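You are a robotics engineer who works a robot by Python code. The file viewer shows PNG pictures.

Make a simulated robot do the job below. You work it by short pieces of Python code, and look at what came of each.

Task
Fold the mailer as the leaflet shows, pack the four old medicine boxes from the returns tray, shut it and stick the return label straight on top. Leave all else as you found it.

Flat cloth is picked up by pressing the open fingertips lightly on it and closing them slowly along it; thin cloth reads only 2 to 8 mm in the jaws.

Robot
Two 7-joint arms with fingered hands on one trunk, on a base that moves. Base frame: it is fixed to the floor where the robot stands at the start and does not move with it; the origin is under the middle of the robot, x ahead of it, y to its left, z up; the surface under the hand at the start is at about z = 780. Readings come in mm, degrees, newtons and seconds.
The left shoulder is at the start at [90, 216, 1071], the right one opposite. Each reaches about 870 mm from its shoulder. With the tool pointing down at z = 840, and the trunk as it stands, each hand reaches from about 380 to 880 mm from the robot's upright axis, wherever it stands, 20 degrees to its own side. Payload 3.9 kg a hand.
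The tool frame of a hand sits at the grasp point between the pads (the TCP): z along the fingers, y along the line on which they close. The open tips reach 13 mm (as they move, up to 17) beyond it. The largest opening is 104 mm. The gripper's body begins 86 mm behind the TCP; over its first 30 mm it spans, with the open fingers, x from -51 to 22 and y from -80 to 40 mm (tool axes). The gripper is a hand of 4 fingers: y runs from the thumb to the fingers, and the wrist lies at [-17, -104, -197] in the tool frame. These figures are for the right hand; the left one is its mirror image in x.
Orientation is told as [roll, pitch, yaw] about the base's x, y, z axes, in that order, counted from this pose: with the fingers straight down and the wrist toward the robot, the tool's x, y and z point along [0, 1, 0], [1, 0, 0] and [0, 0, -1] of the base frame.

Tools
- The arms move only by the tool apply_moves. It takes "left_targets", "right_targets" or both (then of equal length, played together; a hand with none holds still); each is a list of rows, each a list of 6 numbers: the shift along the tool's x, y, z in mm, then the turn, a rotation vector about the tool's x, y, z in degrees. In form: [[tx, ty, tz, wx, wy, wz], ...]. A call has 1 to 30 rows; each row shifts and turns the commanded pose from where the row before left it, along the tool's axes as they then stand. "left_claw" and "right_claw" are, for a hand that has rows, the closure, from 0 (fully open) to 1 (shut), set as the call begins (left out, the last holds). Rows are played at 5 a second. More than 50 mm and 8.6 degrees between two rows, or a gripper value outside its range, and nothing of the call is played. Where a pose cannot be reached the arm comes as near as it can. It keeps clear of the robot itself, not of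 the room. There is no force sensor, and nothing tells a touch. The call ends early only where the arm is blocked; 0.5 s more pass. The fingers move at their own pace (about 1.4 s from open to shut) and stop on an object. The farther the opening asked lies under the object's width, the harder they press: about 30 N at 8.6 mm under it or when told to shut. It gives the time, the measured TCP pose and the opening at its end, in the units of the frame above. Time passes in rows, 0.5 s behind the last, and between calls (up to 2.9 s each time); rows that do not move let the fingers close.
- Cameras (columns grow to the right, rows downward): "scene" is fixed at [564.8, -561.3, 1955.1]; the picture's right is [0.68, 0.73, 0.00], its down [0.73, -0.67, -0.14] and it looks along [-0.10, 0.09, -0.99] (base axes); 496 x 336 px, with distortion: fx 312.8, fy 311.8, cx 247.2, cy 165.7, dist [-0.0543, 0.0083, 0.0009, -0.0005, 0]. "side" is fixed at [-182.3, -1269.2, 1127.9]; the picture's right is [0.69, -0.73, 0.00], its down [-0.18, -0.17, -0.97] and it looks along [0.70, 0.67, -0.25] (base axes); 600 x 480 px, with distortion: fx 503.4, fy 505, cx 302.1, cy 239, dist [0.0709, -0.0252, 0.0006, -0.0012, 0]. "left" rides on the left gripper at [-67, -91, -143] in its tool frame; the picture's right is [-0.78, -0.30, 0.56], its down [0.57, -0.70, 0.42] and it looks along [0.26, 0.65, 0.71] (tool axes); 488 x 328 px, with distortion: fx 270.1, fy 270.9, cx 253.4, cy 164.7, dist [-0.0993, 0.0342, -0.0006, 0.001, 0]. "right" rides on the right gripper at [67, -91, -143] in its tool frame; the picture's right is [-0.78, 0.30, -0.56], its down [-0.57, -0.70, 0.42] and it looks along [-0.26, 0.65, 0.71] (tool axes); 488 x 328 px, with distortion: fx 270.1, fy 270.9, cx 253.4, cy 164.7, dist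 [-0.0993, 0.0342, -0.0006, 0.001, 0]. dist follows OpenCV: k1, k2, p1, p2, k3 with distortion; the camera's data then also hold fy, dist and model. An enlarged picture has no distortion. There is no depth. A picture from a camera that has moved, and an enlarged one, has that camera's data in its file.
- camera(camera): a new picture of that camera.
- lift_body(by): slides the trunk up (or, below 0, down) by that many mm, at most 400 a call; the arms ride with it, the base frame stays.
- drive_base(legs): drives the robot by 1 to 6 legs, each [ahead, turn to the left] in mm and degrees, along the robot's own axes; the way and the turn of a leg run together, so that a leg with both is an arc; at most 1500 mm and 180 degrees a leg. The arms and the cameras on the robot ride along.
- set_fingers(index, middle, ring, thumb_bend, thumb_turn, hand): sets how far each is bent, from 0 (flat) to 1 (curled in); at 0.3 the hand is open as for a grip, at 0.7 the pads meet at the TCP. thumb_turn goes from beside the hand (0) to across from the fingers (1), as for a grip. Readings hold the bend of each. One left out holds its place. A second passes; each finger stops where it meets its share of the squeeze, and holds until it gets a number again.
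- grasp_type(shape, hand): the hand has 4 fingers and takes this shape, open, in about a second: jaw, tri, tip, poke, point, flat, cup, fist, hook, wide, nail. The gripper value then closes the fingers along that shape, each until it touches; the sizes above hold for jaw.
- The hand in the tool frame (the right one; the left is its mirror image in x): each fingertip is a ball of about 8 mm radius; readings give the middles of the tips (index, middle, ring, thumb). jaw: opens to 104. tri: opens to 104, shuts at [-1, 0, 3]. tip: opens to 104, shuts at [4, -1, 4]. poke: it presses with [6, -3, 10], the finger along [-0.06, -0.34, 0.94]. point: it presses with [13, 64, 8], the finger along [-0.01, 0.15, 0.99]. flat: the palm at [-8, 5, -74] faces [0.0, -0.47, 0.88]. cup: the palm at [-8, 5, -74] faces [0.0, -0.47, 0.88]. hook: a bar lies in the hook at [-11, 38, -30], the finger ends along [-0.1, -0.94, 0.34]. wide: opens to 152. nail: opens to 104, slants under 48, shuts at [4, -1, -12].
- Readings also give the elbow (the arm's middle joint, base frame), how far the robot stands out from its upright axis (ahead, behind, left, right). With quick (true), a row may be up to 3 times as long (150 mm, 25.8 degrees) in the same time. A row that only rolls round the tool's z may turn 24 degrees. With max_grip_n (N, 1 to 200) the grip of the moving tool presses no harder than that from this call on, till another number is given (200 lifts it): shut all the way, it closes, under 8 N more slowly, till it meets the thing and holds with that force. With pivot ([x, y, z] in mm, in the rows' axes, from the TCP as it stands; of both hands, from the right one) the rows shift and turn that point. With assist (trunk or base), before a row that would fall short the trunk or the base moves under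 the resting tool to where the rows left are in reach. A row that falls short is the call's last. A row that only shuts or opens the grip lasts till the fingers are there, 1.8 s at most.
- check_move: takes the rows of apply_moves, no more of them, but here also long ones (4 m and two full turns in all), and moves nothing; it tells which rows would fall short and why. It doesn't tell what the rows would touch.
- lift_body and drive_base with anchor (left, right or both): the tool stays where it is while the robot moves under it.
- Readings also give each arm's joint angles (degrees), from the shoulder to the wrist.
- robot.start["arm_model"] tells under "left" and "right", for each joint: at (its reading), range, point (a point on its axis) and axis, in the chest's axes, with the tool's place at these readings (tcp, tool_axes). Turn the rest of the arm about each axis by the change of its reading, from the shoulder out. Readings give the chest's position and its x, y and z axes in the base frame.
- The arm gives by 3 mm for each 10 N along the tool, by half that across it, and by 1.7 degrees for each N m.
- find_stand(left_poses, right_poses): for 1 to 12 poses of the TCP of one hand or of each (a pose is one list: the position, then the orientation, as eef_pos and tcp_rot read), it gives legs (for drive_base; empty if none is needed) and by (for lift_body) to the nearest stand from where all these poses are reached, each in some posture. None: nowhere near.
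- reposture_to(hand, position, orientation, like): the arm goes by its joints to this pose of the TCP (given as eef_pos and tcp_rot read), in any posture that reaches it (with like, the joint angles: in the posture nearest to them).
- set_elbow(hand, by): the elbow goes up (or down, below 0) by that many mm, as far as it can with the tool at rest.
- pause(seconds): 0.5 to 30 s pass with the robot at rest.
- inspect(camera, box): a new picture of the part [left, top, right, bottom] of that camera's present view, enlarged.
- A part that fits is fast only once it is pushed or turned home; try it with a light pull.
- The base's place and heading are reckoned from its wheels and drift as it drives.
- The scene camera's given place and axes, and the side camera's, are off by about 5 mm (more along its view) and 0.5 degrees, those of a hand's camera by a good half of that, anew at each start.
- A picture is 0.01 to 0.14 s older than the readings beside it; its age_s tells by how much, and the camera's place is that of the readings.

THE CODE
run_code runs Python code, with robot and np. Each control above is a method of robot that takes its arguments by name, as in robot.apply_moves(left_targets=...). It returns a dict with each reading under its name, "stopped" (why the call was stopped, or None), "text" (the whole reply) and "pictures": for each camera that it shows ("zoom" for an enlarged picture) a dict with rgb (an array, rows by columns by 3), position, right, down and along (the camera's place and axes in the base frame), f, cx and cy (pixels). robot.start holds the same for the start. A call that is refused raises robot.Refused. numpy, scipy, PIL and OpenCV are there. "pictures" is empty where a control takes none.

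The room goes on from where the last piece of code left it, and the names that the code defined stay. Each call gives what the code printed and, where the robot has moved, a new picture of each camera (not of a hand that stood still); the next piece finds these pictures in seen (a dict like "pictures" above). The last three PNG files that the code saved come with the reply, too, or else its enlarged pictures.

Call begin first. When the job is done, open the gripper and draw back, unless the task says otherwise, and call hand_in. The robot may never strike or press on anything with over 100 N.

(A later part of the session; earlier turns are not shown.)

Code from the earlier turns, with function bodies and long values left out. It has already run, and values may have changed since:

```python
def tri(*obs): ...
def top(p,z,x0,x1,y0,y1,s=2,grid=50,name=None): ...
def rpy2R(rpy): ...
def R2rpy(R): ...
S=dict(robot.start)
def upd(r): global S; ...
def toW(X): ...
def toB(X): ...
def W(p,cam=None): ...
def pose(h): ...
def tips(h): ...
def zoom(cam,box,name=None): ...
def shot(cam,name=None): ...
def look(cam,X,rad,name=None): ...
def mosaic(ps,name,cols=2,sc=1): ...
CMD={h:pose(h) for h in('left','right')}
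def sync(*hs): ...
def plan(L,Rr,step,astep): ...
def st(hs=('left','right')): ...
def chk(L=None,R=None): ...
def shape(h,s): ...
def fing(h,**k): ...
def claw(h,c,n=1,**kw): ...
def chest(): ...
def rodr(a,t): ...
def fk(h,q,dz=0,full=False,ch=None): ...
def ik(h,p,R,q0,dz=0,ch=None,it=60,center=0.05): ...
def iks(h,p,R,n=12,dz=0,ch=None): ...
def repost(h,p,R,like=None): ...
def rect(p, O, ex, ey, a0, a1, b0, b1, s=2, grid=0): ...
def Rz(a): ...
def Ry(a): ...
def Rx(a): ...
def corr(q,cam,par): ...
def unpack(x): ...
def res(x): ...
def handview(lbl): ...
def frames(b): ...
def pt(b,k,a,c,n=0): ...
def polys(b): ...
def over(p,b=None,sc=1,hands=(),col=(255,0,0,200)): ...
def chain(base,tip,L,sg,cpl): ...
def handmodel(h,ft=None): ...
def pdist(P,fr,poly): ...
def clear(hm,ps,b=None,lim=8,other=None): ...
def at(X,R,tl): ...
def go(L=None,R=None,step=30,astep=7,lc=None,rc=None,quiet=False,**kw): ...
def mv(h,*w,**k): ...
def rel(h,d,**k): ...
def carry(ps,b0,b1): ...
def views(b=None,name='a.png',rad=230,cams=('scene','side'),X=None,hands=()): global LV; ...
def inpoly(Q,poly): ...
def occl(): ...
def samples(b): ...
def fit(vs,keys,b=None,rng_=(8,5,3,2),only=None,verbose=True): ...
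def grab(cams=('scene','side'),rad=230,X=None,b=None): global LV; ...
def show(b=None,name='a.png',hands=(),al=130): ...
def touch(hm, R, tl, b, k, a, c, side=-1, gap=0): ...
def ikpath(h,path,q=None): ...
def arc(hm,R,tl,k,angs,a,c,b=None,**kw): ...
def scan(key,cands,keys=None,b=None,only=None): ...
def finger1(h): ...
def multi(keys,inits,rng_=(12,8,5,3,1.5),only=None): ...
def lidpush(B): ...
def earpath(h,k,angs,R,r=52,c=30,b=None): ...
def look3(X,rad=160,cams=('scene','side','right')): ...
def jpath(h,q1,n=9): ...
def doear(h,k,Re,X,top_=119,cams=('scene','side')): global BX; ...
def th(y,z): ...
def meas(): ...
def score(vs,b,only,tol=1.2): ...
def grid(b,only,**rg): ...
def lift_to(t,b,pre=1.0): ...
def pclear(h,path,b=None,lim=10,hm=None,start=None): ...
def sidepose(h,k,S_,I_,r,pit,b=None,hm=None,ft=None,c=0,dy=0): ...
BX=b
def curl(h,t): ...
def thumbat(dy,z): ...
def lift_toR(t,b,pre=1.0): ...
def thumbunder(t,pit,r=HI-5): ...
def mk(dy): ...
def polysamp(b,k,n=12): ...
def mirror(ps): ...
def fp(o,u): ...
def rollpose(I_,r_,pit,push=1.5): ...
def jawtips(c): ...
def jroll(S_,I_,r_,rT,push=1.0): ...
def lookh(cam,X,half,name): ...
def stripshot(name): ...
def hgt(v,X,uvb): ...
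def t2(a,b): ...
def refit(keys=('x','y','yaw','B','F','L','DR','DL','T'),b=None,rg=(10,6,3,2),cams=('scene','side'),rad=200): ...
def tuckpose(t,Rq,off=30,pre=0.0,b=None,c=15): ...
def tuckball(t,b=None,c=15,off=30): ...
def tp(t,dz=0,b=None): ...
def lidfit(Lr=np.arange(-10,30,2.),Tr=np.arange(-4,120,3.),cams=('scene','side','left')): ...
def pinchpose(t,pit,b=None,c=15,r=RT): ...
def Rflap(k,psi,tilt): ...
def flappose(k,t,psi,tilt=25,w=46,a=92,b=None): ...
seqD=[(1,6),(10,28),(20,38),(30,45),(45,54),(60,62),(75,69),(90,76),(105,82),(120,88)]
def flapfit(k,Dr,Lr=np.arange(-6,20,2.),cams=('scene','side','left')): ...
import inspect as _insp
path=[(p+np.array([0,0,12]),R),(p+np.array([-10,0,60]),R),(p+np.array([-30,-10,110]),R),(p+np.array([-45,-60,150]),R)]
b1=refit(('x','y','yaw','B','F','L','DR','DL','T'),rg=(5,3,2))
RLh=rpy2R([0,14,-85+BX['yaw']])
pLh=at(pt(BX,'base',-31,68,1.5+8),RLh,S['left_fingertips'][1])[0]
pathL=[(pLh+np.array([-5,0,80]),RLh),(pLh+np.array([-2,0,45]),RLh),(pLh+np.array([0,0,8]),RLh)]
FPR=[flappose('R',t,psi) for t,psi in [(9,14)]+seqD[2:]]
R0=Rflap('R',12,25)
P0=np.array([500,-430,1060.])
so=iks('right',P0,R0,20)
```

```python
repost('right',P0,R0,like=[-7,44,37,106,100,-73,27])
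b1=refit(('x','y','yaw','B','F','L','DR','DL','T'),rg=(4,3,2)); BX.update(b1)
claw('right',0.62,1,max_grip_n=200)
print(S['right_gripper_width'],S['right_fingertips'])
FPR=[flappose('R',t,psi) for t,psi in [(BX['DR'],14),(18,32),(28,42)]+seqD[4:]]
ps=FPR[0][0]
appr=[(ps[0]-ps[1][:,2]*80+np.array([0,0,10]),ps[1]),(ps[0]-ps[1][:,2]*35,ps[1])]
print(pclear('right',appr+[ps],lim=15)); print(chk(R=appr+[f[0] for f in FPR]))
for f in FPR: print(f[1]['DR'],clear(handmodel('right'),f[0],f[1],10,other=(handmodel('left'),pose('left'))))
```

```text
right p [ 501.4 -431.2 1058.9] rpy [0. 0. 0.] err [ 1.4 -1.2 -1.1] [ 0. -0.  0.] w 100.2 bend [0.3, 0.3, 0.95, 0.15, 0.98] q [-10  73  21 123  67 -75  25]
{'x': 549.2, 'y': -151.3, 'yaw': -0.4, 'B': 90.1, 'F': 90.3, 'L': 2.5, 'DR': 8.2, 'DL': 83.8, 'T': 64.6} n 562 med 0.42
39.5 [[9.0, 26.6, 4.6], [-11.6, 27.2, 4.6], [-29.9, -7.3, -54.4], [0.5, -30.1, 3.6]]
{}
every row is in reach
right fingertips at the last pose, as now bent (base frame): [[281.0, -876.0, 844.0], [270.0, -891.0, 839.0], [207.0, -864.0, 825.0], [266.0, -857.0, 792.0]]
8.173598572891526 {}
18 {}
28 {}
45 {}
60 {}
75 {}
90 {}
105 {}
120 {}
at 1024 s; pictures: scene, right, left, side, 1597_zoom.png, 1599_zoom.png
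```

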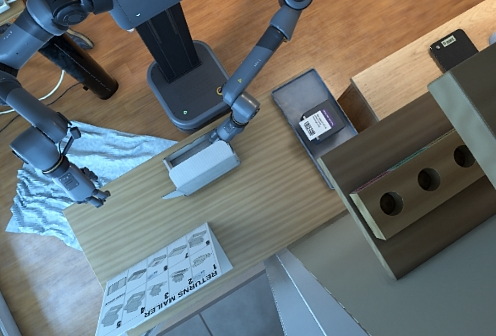

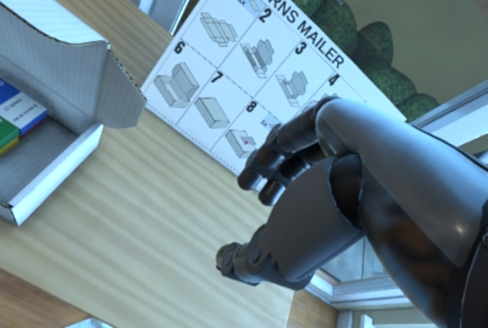

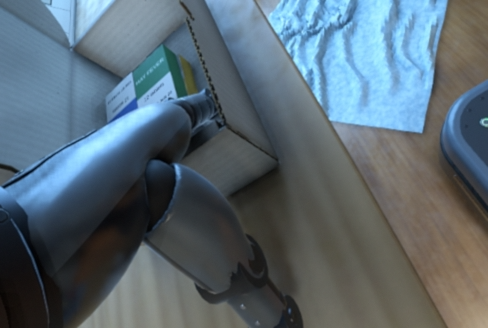

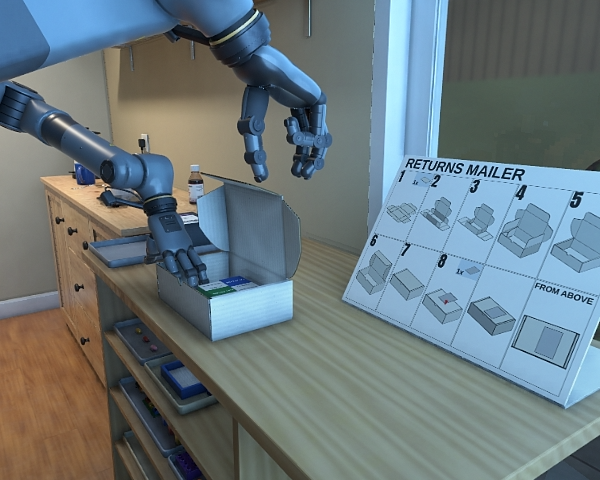

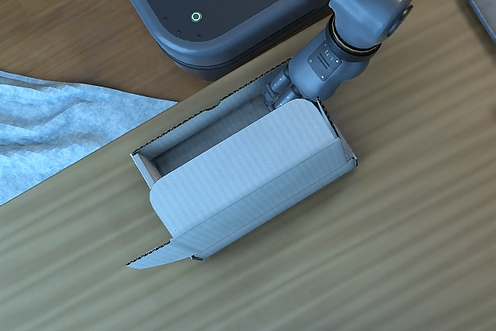

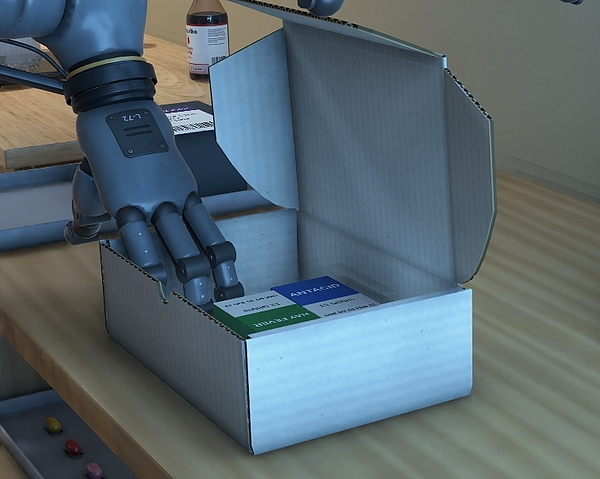

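```python
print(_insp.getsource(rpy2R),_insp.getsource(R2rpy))
R0=np.array([[0,1,0],[1,0,0],[0,0,-1.]]).T
print(S['right_tcp_rot'],R2rpy(pose('right')[1]),R2rpy(pose('left')[1]),R2rpy(CMD['left'][1]))
sync('right')
Rp=Rflap('R',12,25)
b1=refit(('x','y','yaw','B','F','L','DR','DL','T'),rg=(4,3,2)); BX.update(b1)
FPR=[flappose('R',t,psi) for t,psi in [(BX['DR'],14),(18,32),(28,42)]+seqD[4:]]
ps=FPR[0][0]
appr=[(P0,Rp),(ps[0]-ps[1][:,2]*80+np.array([0,0,10]),ps[1]),(ps[0]-ps[1][:,2]*35,ps[1])]
print(pclear('right',appr+[ps],lim=15)); print(chk(R=appr+[f[0] for f in FPR]))
for f in FPR: print(f[1]['DR'],clear(handmodel('right'),f[0],f[1],10,other=(handmodel('left'),pose('left'))))
```

```text
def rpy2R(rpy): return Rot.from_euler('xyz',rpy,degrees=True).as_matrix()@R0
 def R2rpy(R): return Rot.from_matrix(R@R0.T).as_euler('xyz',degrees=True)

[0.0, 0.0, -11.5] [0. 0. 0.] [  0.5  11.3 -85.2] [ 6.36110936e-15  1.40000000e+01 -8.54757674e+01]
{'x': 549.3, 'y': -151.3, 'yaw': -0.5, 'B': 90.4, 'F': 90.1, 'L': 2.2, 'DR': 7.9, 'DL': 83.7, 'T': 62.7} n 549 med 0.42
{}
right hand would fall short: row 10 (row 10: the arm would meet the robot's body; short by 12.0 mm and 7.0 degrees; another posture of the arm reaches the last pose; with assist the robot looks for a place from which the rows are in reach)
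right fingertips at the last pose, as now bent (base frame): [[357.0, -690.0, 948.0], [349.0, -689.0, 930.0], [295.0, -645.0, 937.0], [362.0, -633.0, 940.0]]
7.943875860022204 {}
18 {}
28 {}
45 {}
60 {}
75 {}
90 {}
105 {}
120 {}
at 1024 s; pictures: scene, side, 1604_zoom.png, 1606_zoom.png
```

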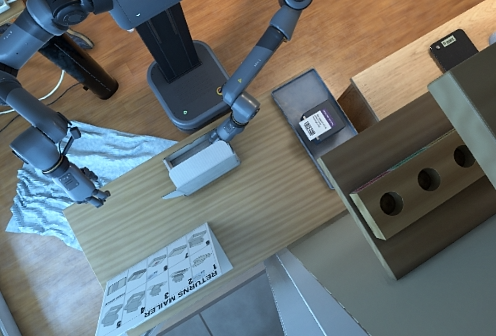

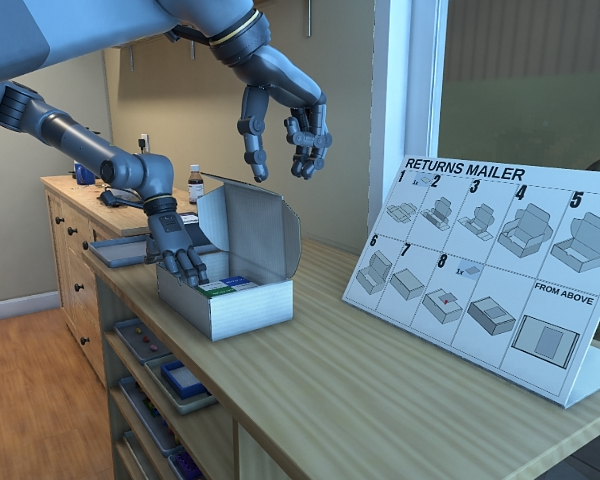

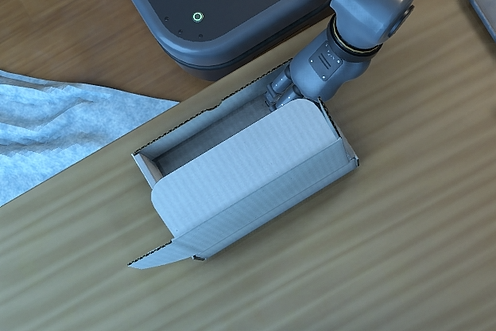

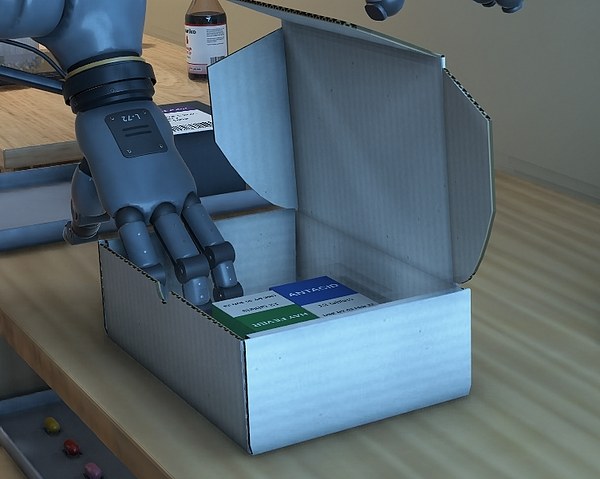

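```python
def tryseq(tilt,seq):
    F=[flappose('R',t,psi,tilt=tilt) for t,psi in seq]; ps=F[0][0]
    ap=[(P0,Rflap('R',12,tilt)),(ps[0]-ps[1][:,2]*80+np.array([0,0,10]),ps[1]),(ps[0]-ps[1][:,2]*35,ps[1])]
    t=chk(R=ap+[f[0] for f in F]).split('\n')[0]
    return t[:170],[clear(handmodel('right'),f[0],f[1],6) for f in F[::4]]
sq1=[(8,14),(18,32),(28,42),(45,54),(60,62),(75,69),(90,76),(105,82),(118,88)]
sq2=[(8,14),(18,32),(28,42),(45,52),(60,58),(75,63),(90,68),(105,73),(118,78)]
for tilt in(5,15,25,35,45):
    for sq in(sq1,sq2): print(tilt,sq[-1],tryseq(tilt,sq))
print(S['chest position'],S['trunk travel left (down, up)'])
```

```text
5 (118, 88) ('every row is in reach', [{}, {}, {}])
5 (118, 78) ('every row is in reach', [{}, {}, {}])
15 (118, 88) ('every row is in reach', [{}, {}, {}])
15 (118, 78) ('every row is in reach', [{}, {}, {}])
25 (118, 88) ("right hand would fall short: row 10 (row 10: the arm would meet the robot's body; short by 12.0 mm and 7.0 degrees; another posture of the arm reaches the last pose; with", [{}, {}, {}])
25 (118, 78) ('every row is in reach', [{}, {}, {}])
35 (118, 88) ('every row is in reach', [{}, {}, {}])
35 (118, 78) ('every row is in reach', [{}, {}, {}])
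45 (118, 88) ('every row is in reach', [{}, {}, {}])
45 (118, 78) ('every row is in reach', [{}, {}, {}])
[-164.8, -320.9, 1213.9] [-666.0, 274.0]
at 1024 s; pictures: scene, side
```

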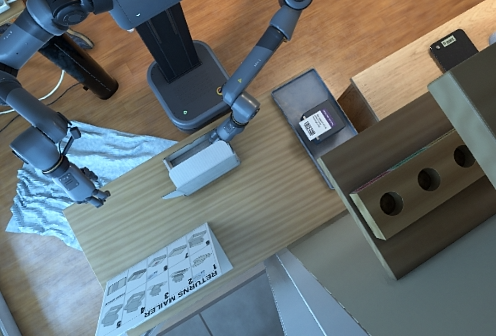

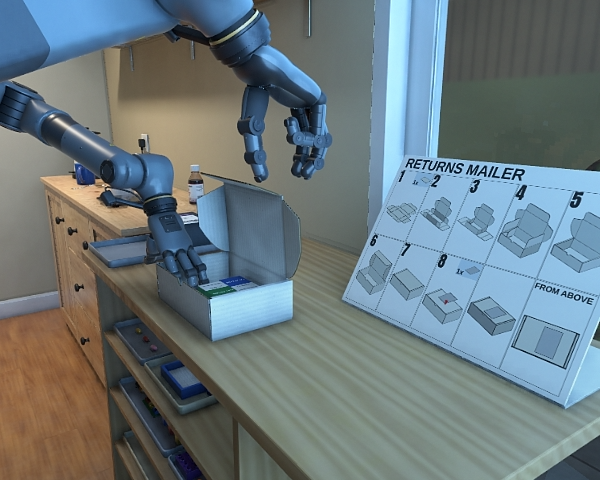

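```python
TL=15
sq=[(BX['DR'],14),(18,32),(28,42),(45,54),(60,62),(75,69),(90,76),(102,81),(112,86)]
FPR=[flappose('R',t,psi,tilt=TL) for t,psi in sq]; ps=FPR[0][0]
ap=[(P0,Rflap('R',12,TL)),(ps[0]-ps[1][:,2]*80+np.array([0,0,10]),ps[1]),(ps[0]-ps[1][:,2]*35,ps[1])]
print(pclear('right',ap,lim=20))
mv('right',*ap,step=25,astep=7)
b1=flapfit('R',np.arange(0,20,2.),Lr=np.arange(-2,8,2.),cams=('scene','side','right'))
```

```text
{}
right p [ 601.7 -334.7  952.5] rpy [ 75.   0. -15.] err [-0.4  2.3  1.9] [ 0.   0.1 -0. ] w 38.9 bend [0.55, 0.55, 0.95, 0.56, 1.0] q [  4  31  18  93  93 -57  19]
grid {'L': np.float64(2.0), 'DR': np.float64(8.0)} 18.4
{'x': 549.2, 'y': -151.1, 'yaw': -0.4, 'L': 4.9, 'T': 62.0, 'B': 88.6, 'DL': 83.7, 'DR': 9.0} n 384 med 0.36
at 1028 s; pictures: scene, right, side, a.png
```

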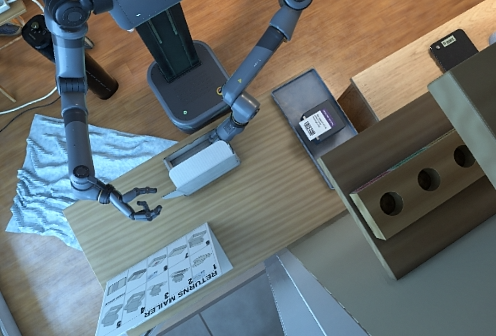

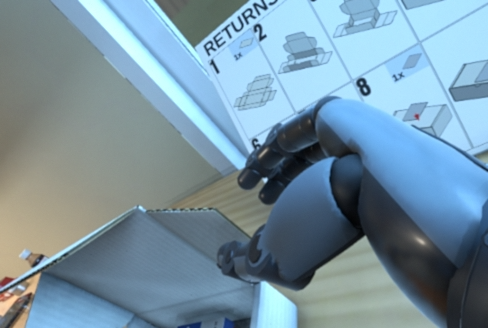

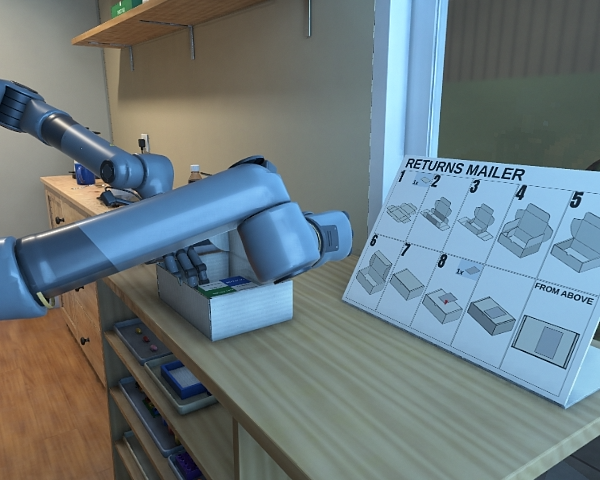

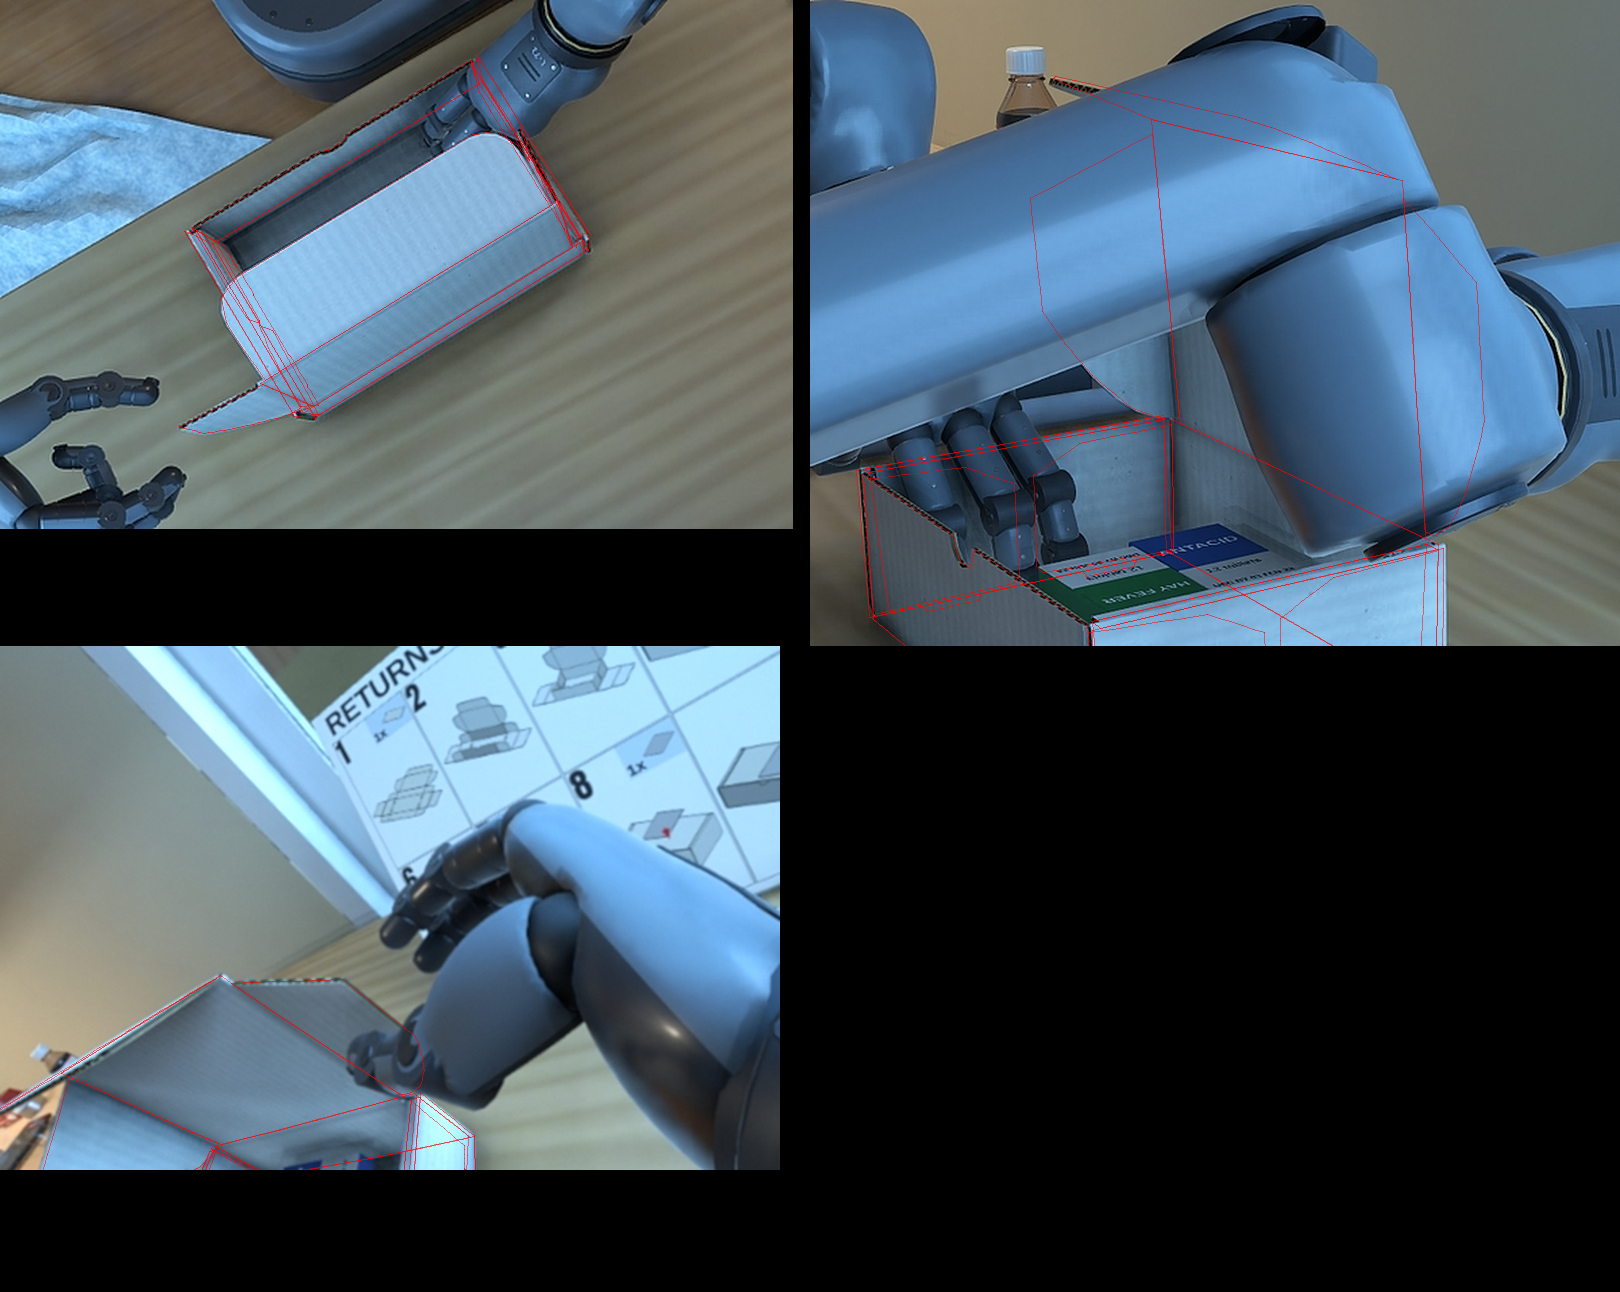

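```python
BX.update(b1)
sq[0]=(BX['DR'],14)
FPR=[flappose('R',t,psi,tilt=TL) for t,psi in sq]
sync('right'); mv('right',FPR[0][0],step=10)
claw('right',1.0,3,max_grip_n=25); print(S['right_gripper_width'],S['right_fingertips'])
mv('right',*[f[0] for f in FPR[1:4]],step=5,astep=3)
b1=flapfit('R',np.arange(20,60,3.),Lr=np.arange(-2,14,2.),cams=('scene','side','right')); print(S['right_gripper_width'])
```

```text
right p [ 610.5 -304.4  940.4] rpy [ 75.   0. -15.] err [-0.1 -0.5 -0.9] [ 0.   0.1 -0.1] w 38.9 bend [0.55, 0.55, 0.95, 0.56, 1.0] q [  4  29  14  94  91 -53  20]
0.1 [[6.6, 4.1, 4.4], [-11.0, 5.0, 2.7], [-29.9, -7.2, -60.6], [-1.6, -9.3, 1.7]]
right p [ 582.7 -292.7  939.9] rpy [ 75.  -0. -55.] err [-0.9 -3.2  0.1] [-0.  -0.3 -0.2] w 0.1 bend [0.71, 0.7, 1.0, 0.69, 1.0] q [-12  -5   5 118  12 -29  66]
grid {'L': np.float64(6.0), 'DR': np.float64(38.0)} 21.6
{'x': 549.2, 'y': -150.9, 'yaw': -0.5, 'L': 2.2, 'T': 63.3, 'B': 91.2, 'DL': 83.9, 'DR': 40.1} n 466 med 0.4
0.1
at 1035 s; pictures: scene, right, side, a.png
```

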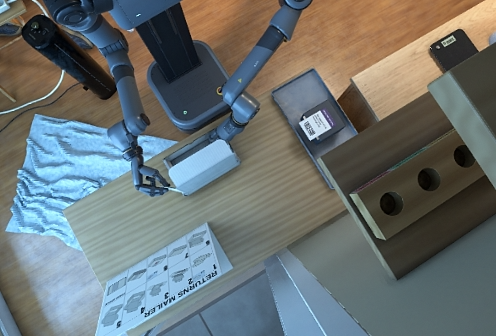

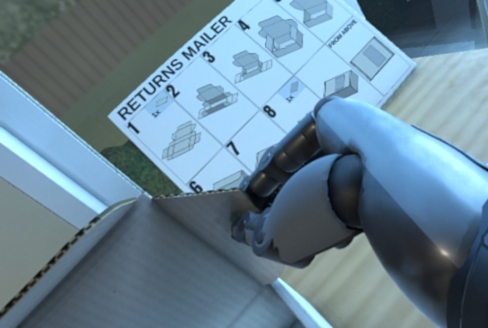

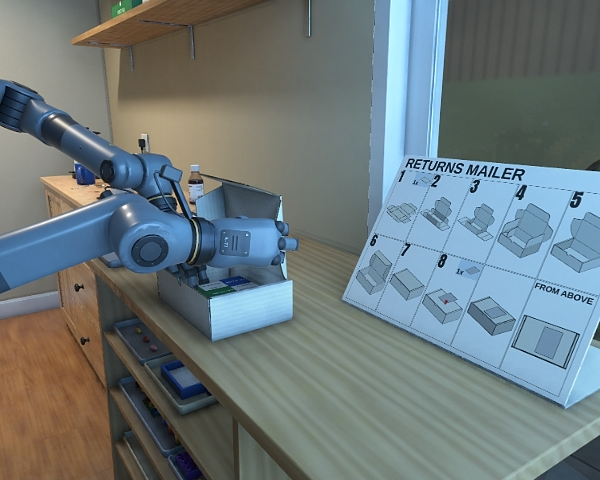

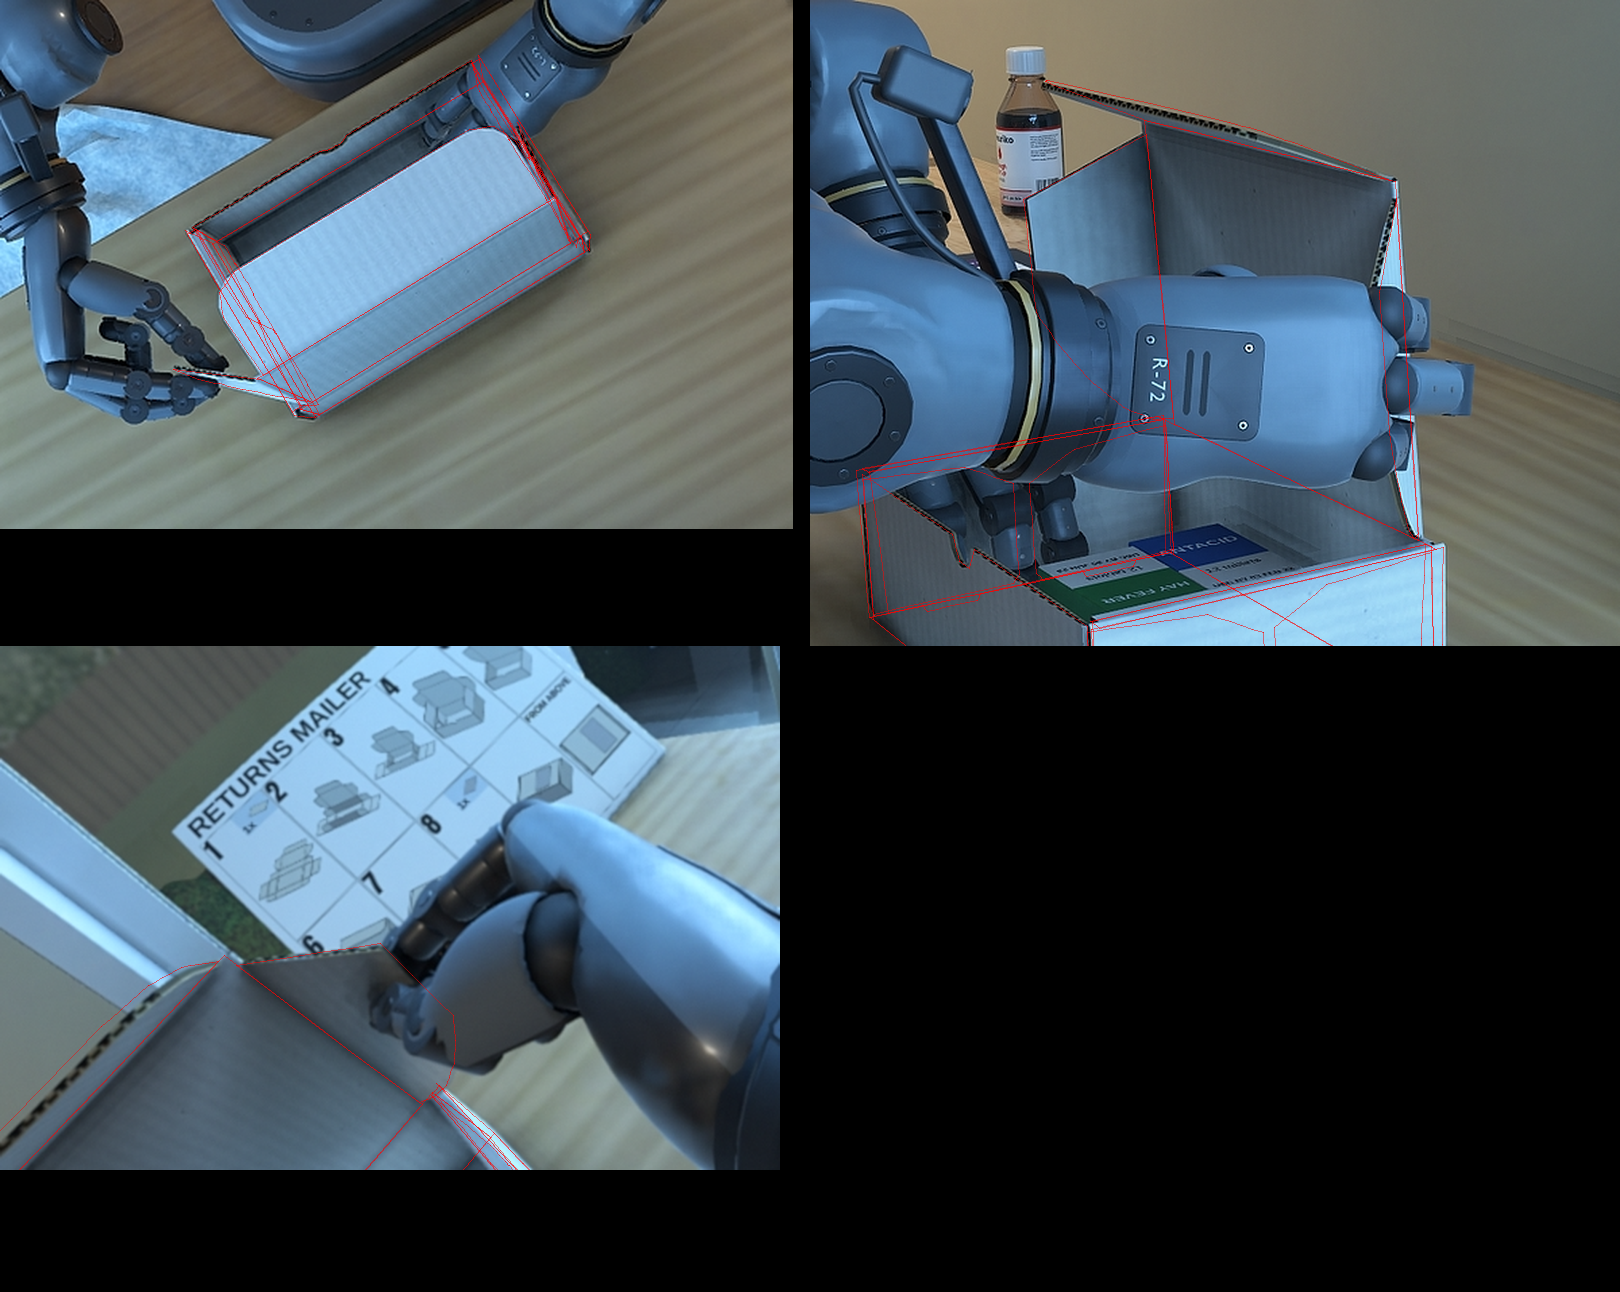

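```python
print(chk(R=[f[0] for f in FPR[4:]]).split('\n')[0])
mv('right',*[f[0] for f in FPR[4:7]],step=5,astep=3)
b1=flapfit('R',np.arange(60,100,3.),Lr=np.arange(-2,14,2.),cams=('scene','side','right')); print(S['right_gripper_width'],S['right_elbow'])
```

```text
every row is in reach
right p [ 567.9 -260.7  939.4] rpy [ 75.  -0. -77.] err [-2.  -5.   0.4] [ 0.  -0.5 -0.4] w 0.1 bend [0.69, 0.71, 1.0, 0.69, 1.0] q [-13  16 -19 109 -62 -45 157]
grid {'L': np.float64(4.0), 'DR': np.float64(87.0)} 18.6
{'x': 549.8, 'y': -150.7, 'yaw': -0.3, 'L': 2.0, 'T': 62.6, 'B': 90.7, 'DL': 83.4, 'DR': 86.1} n 542 med 0.45
0.1 [-193.7, -612.1, 935.0]
at 1039 s; pictures: scene, right, side, a.png
```

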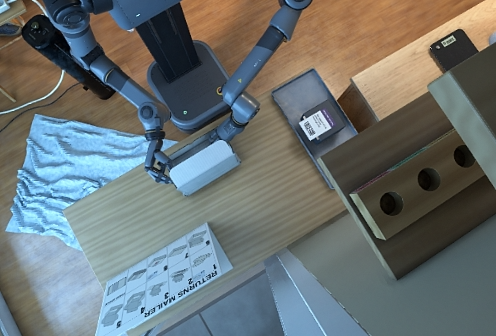

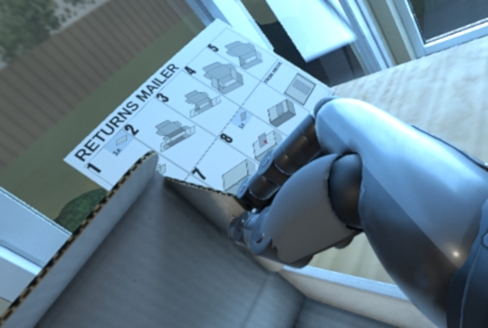

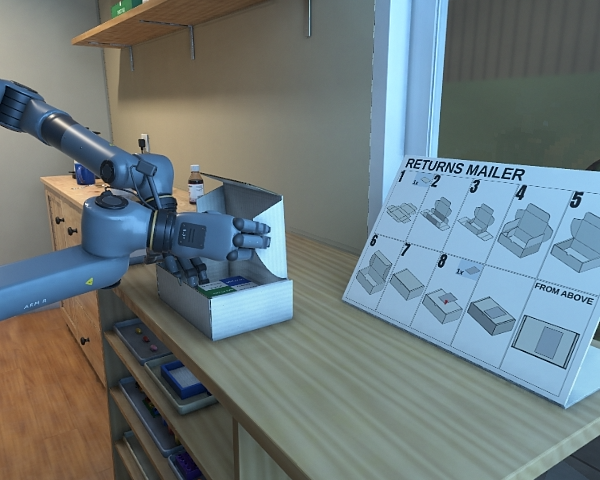

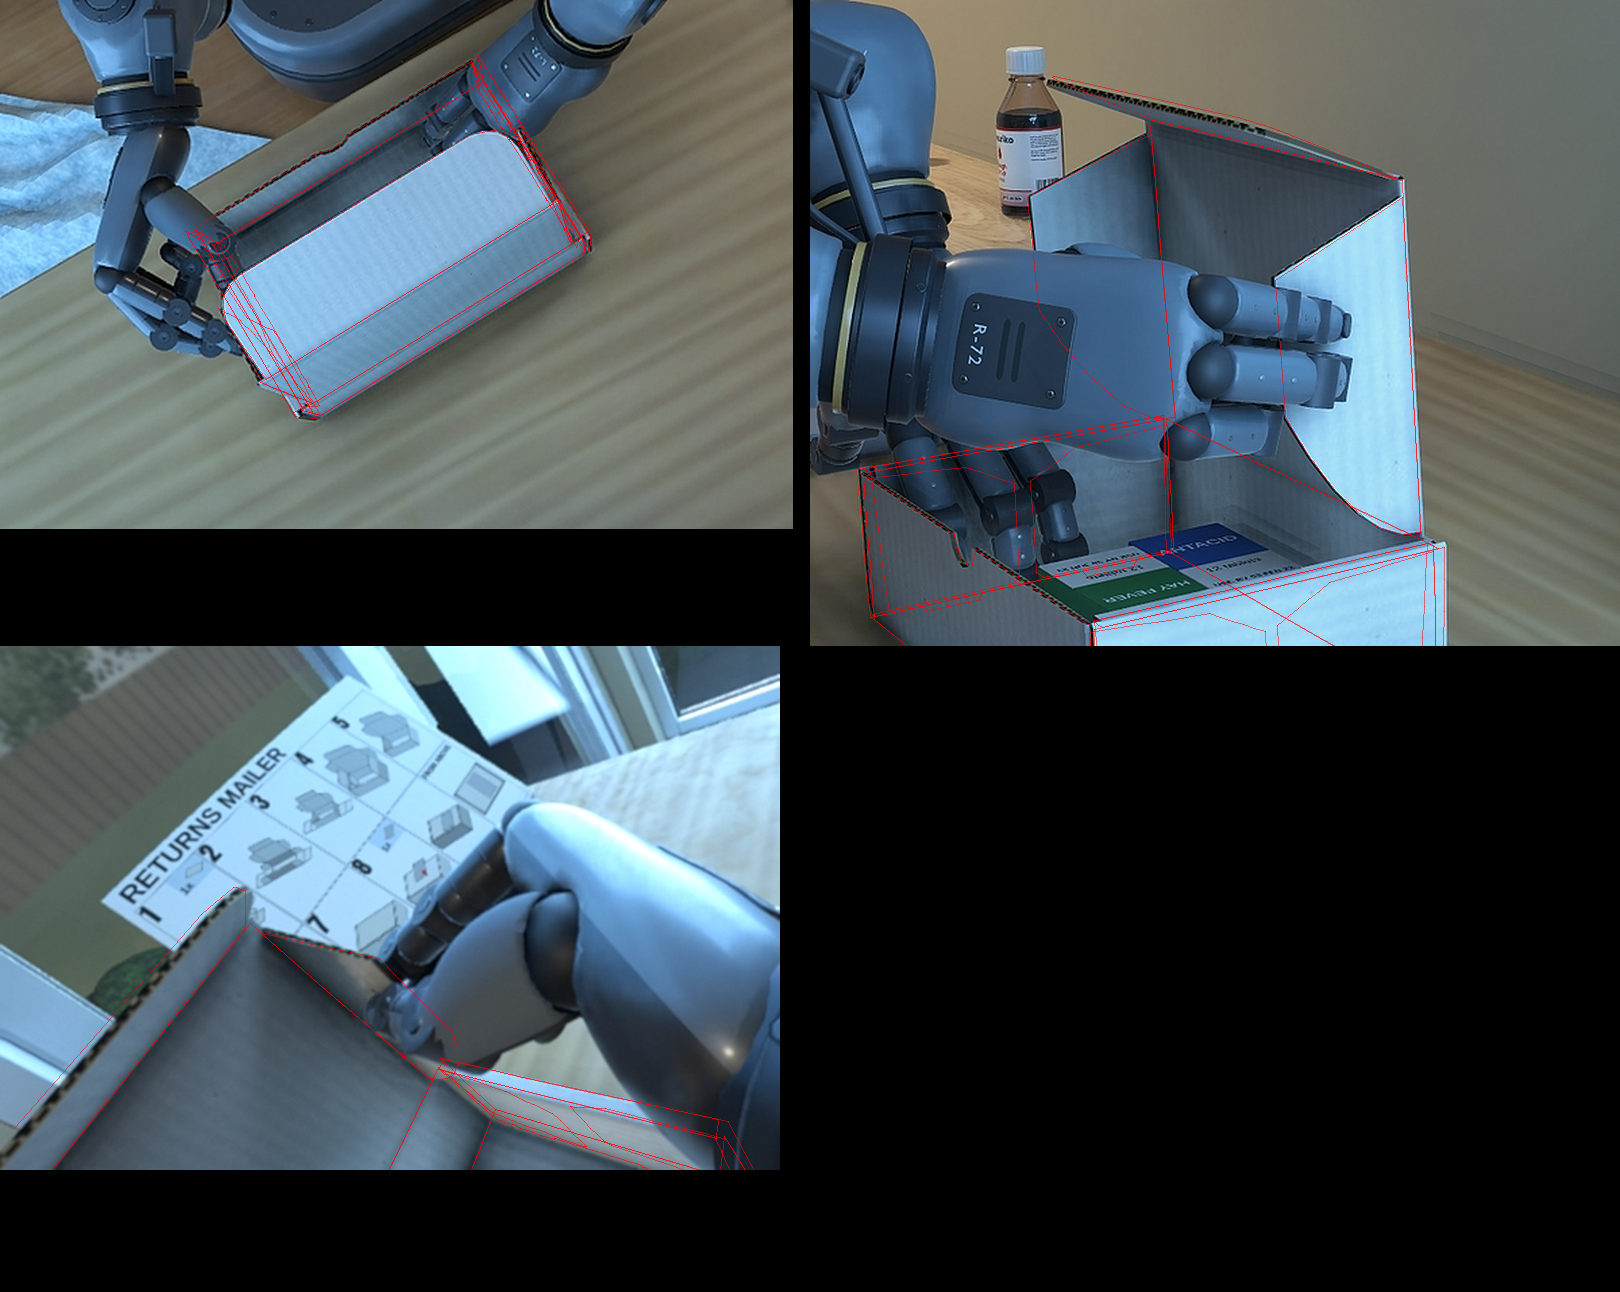

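```python
F2=[flappose('R',t,psi,tilt=TL) for t,psi in [(103,80),(116,84)]]
print(chk(R=[f[0] for f in F2]).split('\n')[0])
mv('right',*[f[0] for f in F2],step=4,astep=3)
b1=flapfit('R',np.arange(90,125,3.),Lr=np.arange(-2,14,2.),cams=('scene','side','right')); print(S['right_gripper_width'],S['right_elbow'])
```

```text
every row is in reach
right p [ 574.8 -238.6  939.2] rpy [ 75.  -0. -85.] err [ 0.3 -3.5 -0. ] [-0.1 -0.2 -0.4] w 0.1 bend [0.69, 0.71, 1.0, 0.69, 1.0] q [ -8  12 -24 105 -67 -58 160]
grid {'L': np.float64(6.0), 'DR': np.float64(120.0)} 13.9
{'x': 551.9, 'y': -150.1, 'yaw': 1.1, 'L': 2.1, 'T': 64.0, 'B': 91.6, 'DL': 81.1, 'DR': 113.6} n 382 med 0.66
0.1 [-162.4, -598.6, 928.4]
at 1040 s; pictures: scene, right, side, a.png
```

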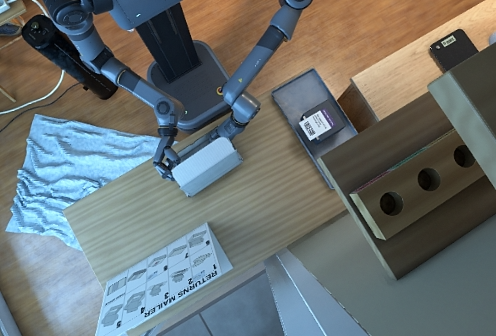

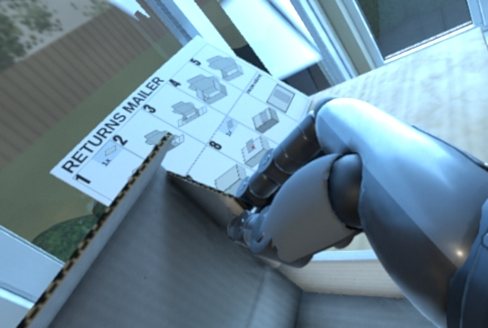

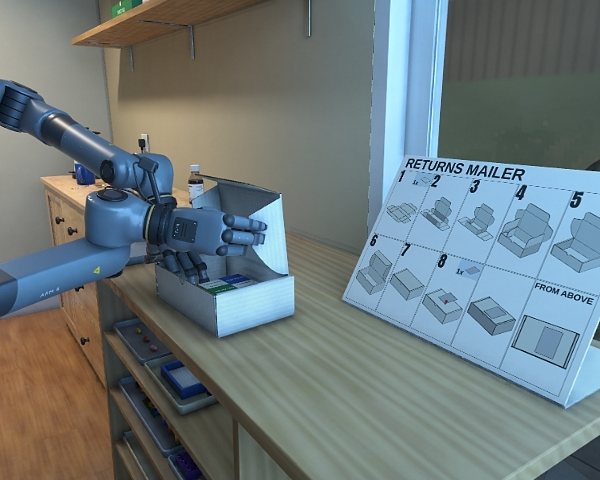

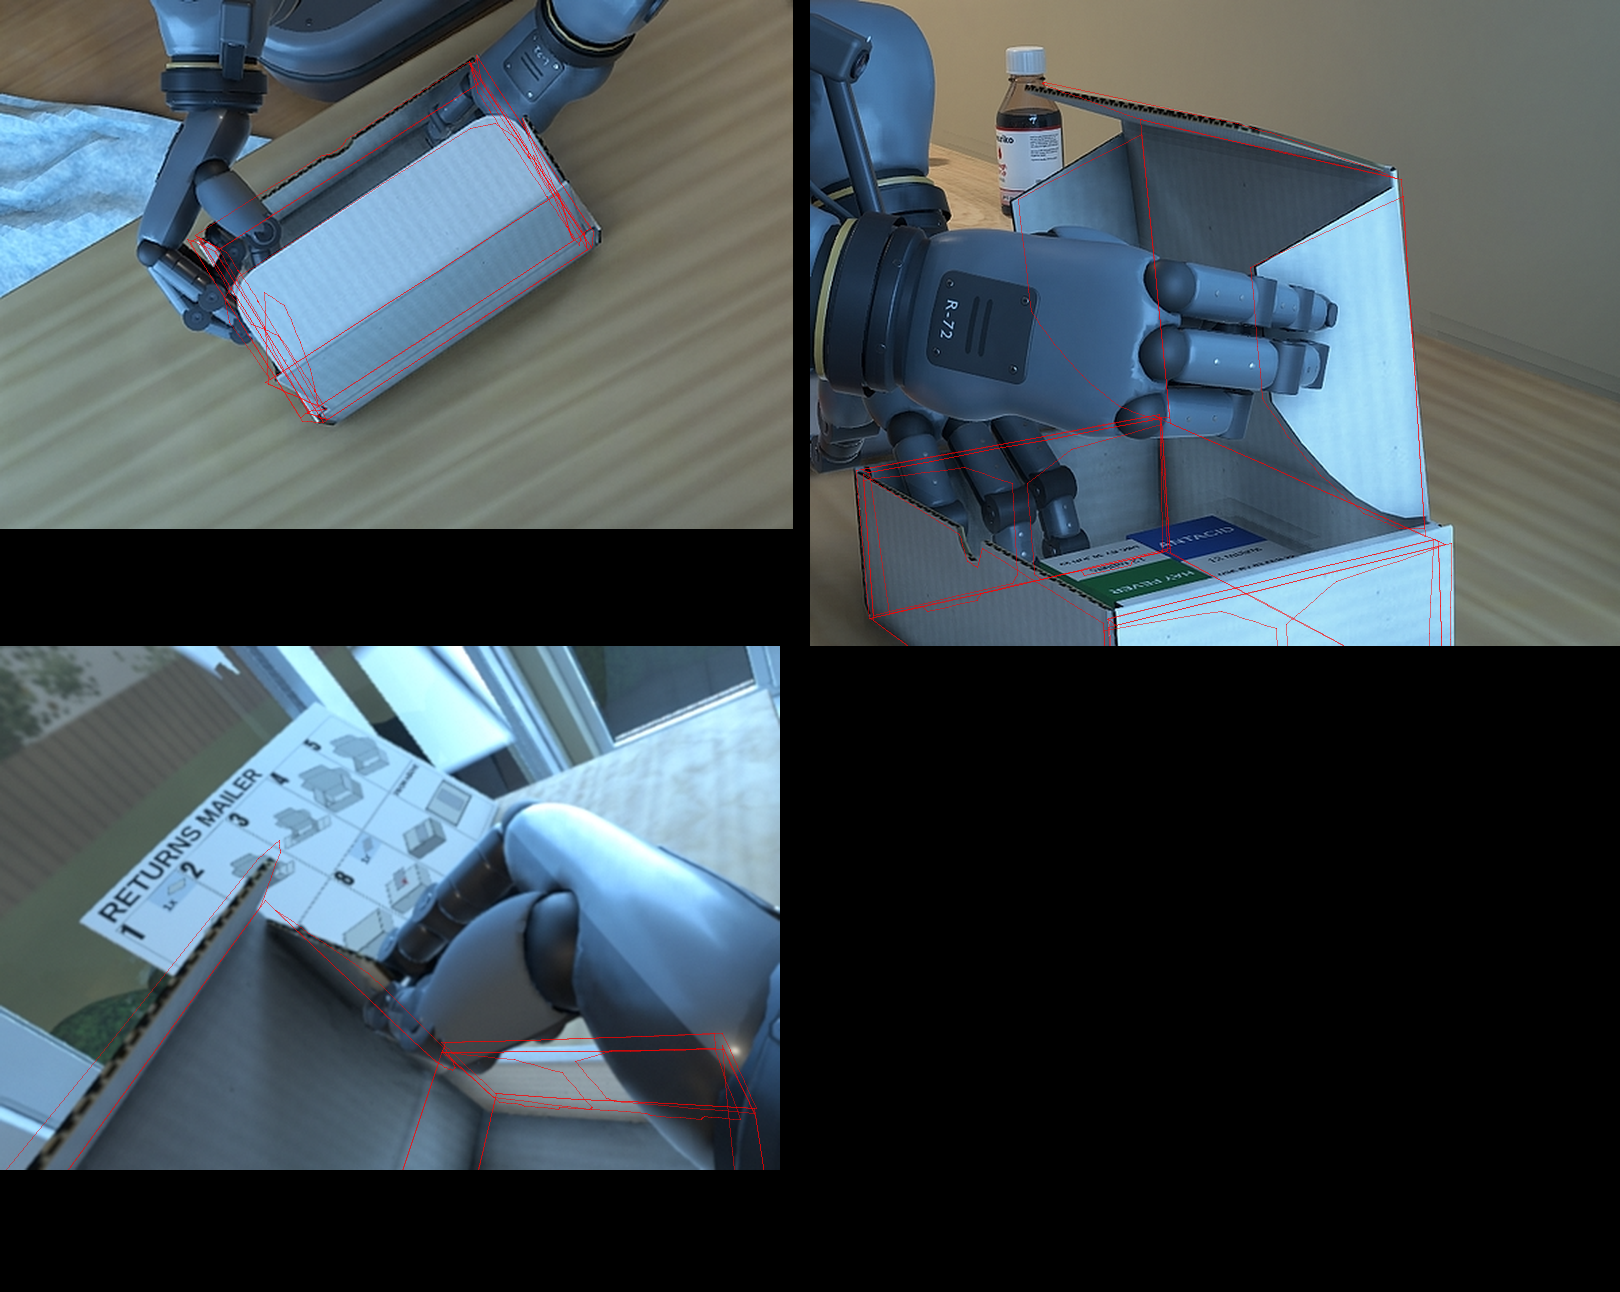

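```python
b2=dict(b1,roll=-2,z=785,yaw=2,x=554,y=-147,DR=105)
b2=fit(list(LV.values()),['x','y','z','yaw','roll','pitch','L','T','B','DL','DR'],b2,rng_=(8,6,4,3,2)); show(b2)
```

```text
{'x': 554.6, 'y': -144.7, 'z': 784.7, 'yaw': 2.5, 'roll': -0.6, 'pitch': -0.7, 'L': 5.1, 'T': 65.6, 'B': 89.4, 'DL': 84.8, 'DR': 98.5} n 500 med 0.3
at 1040 s; pictures: a.png
```

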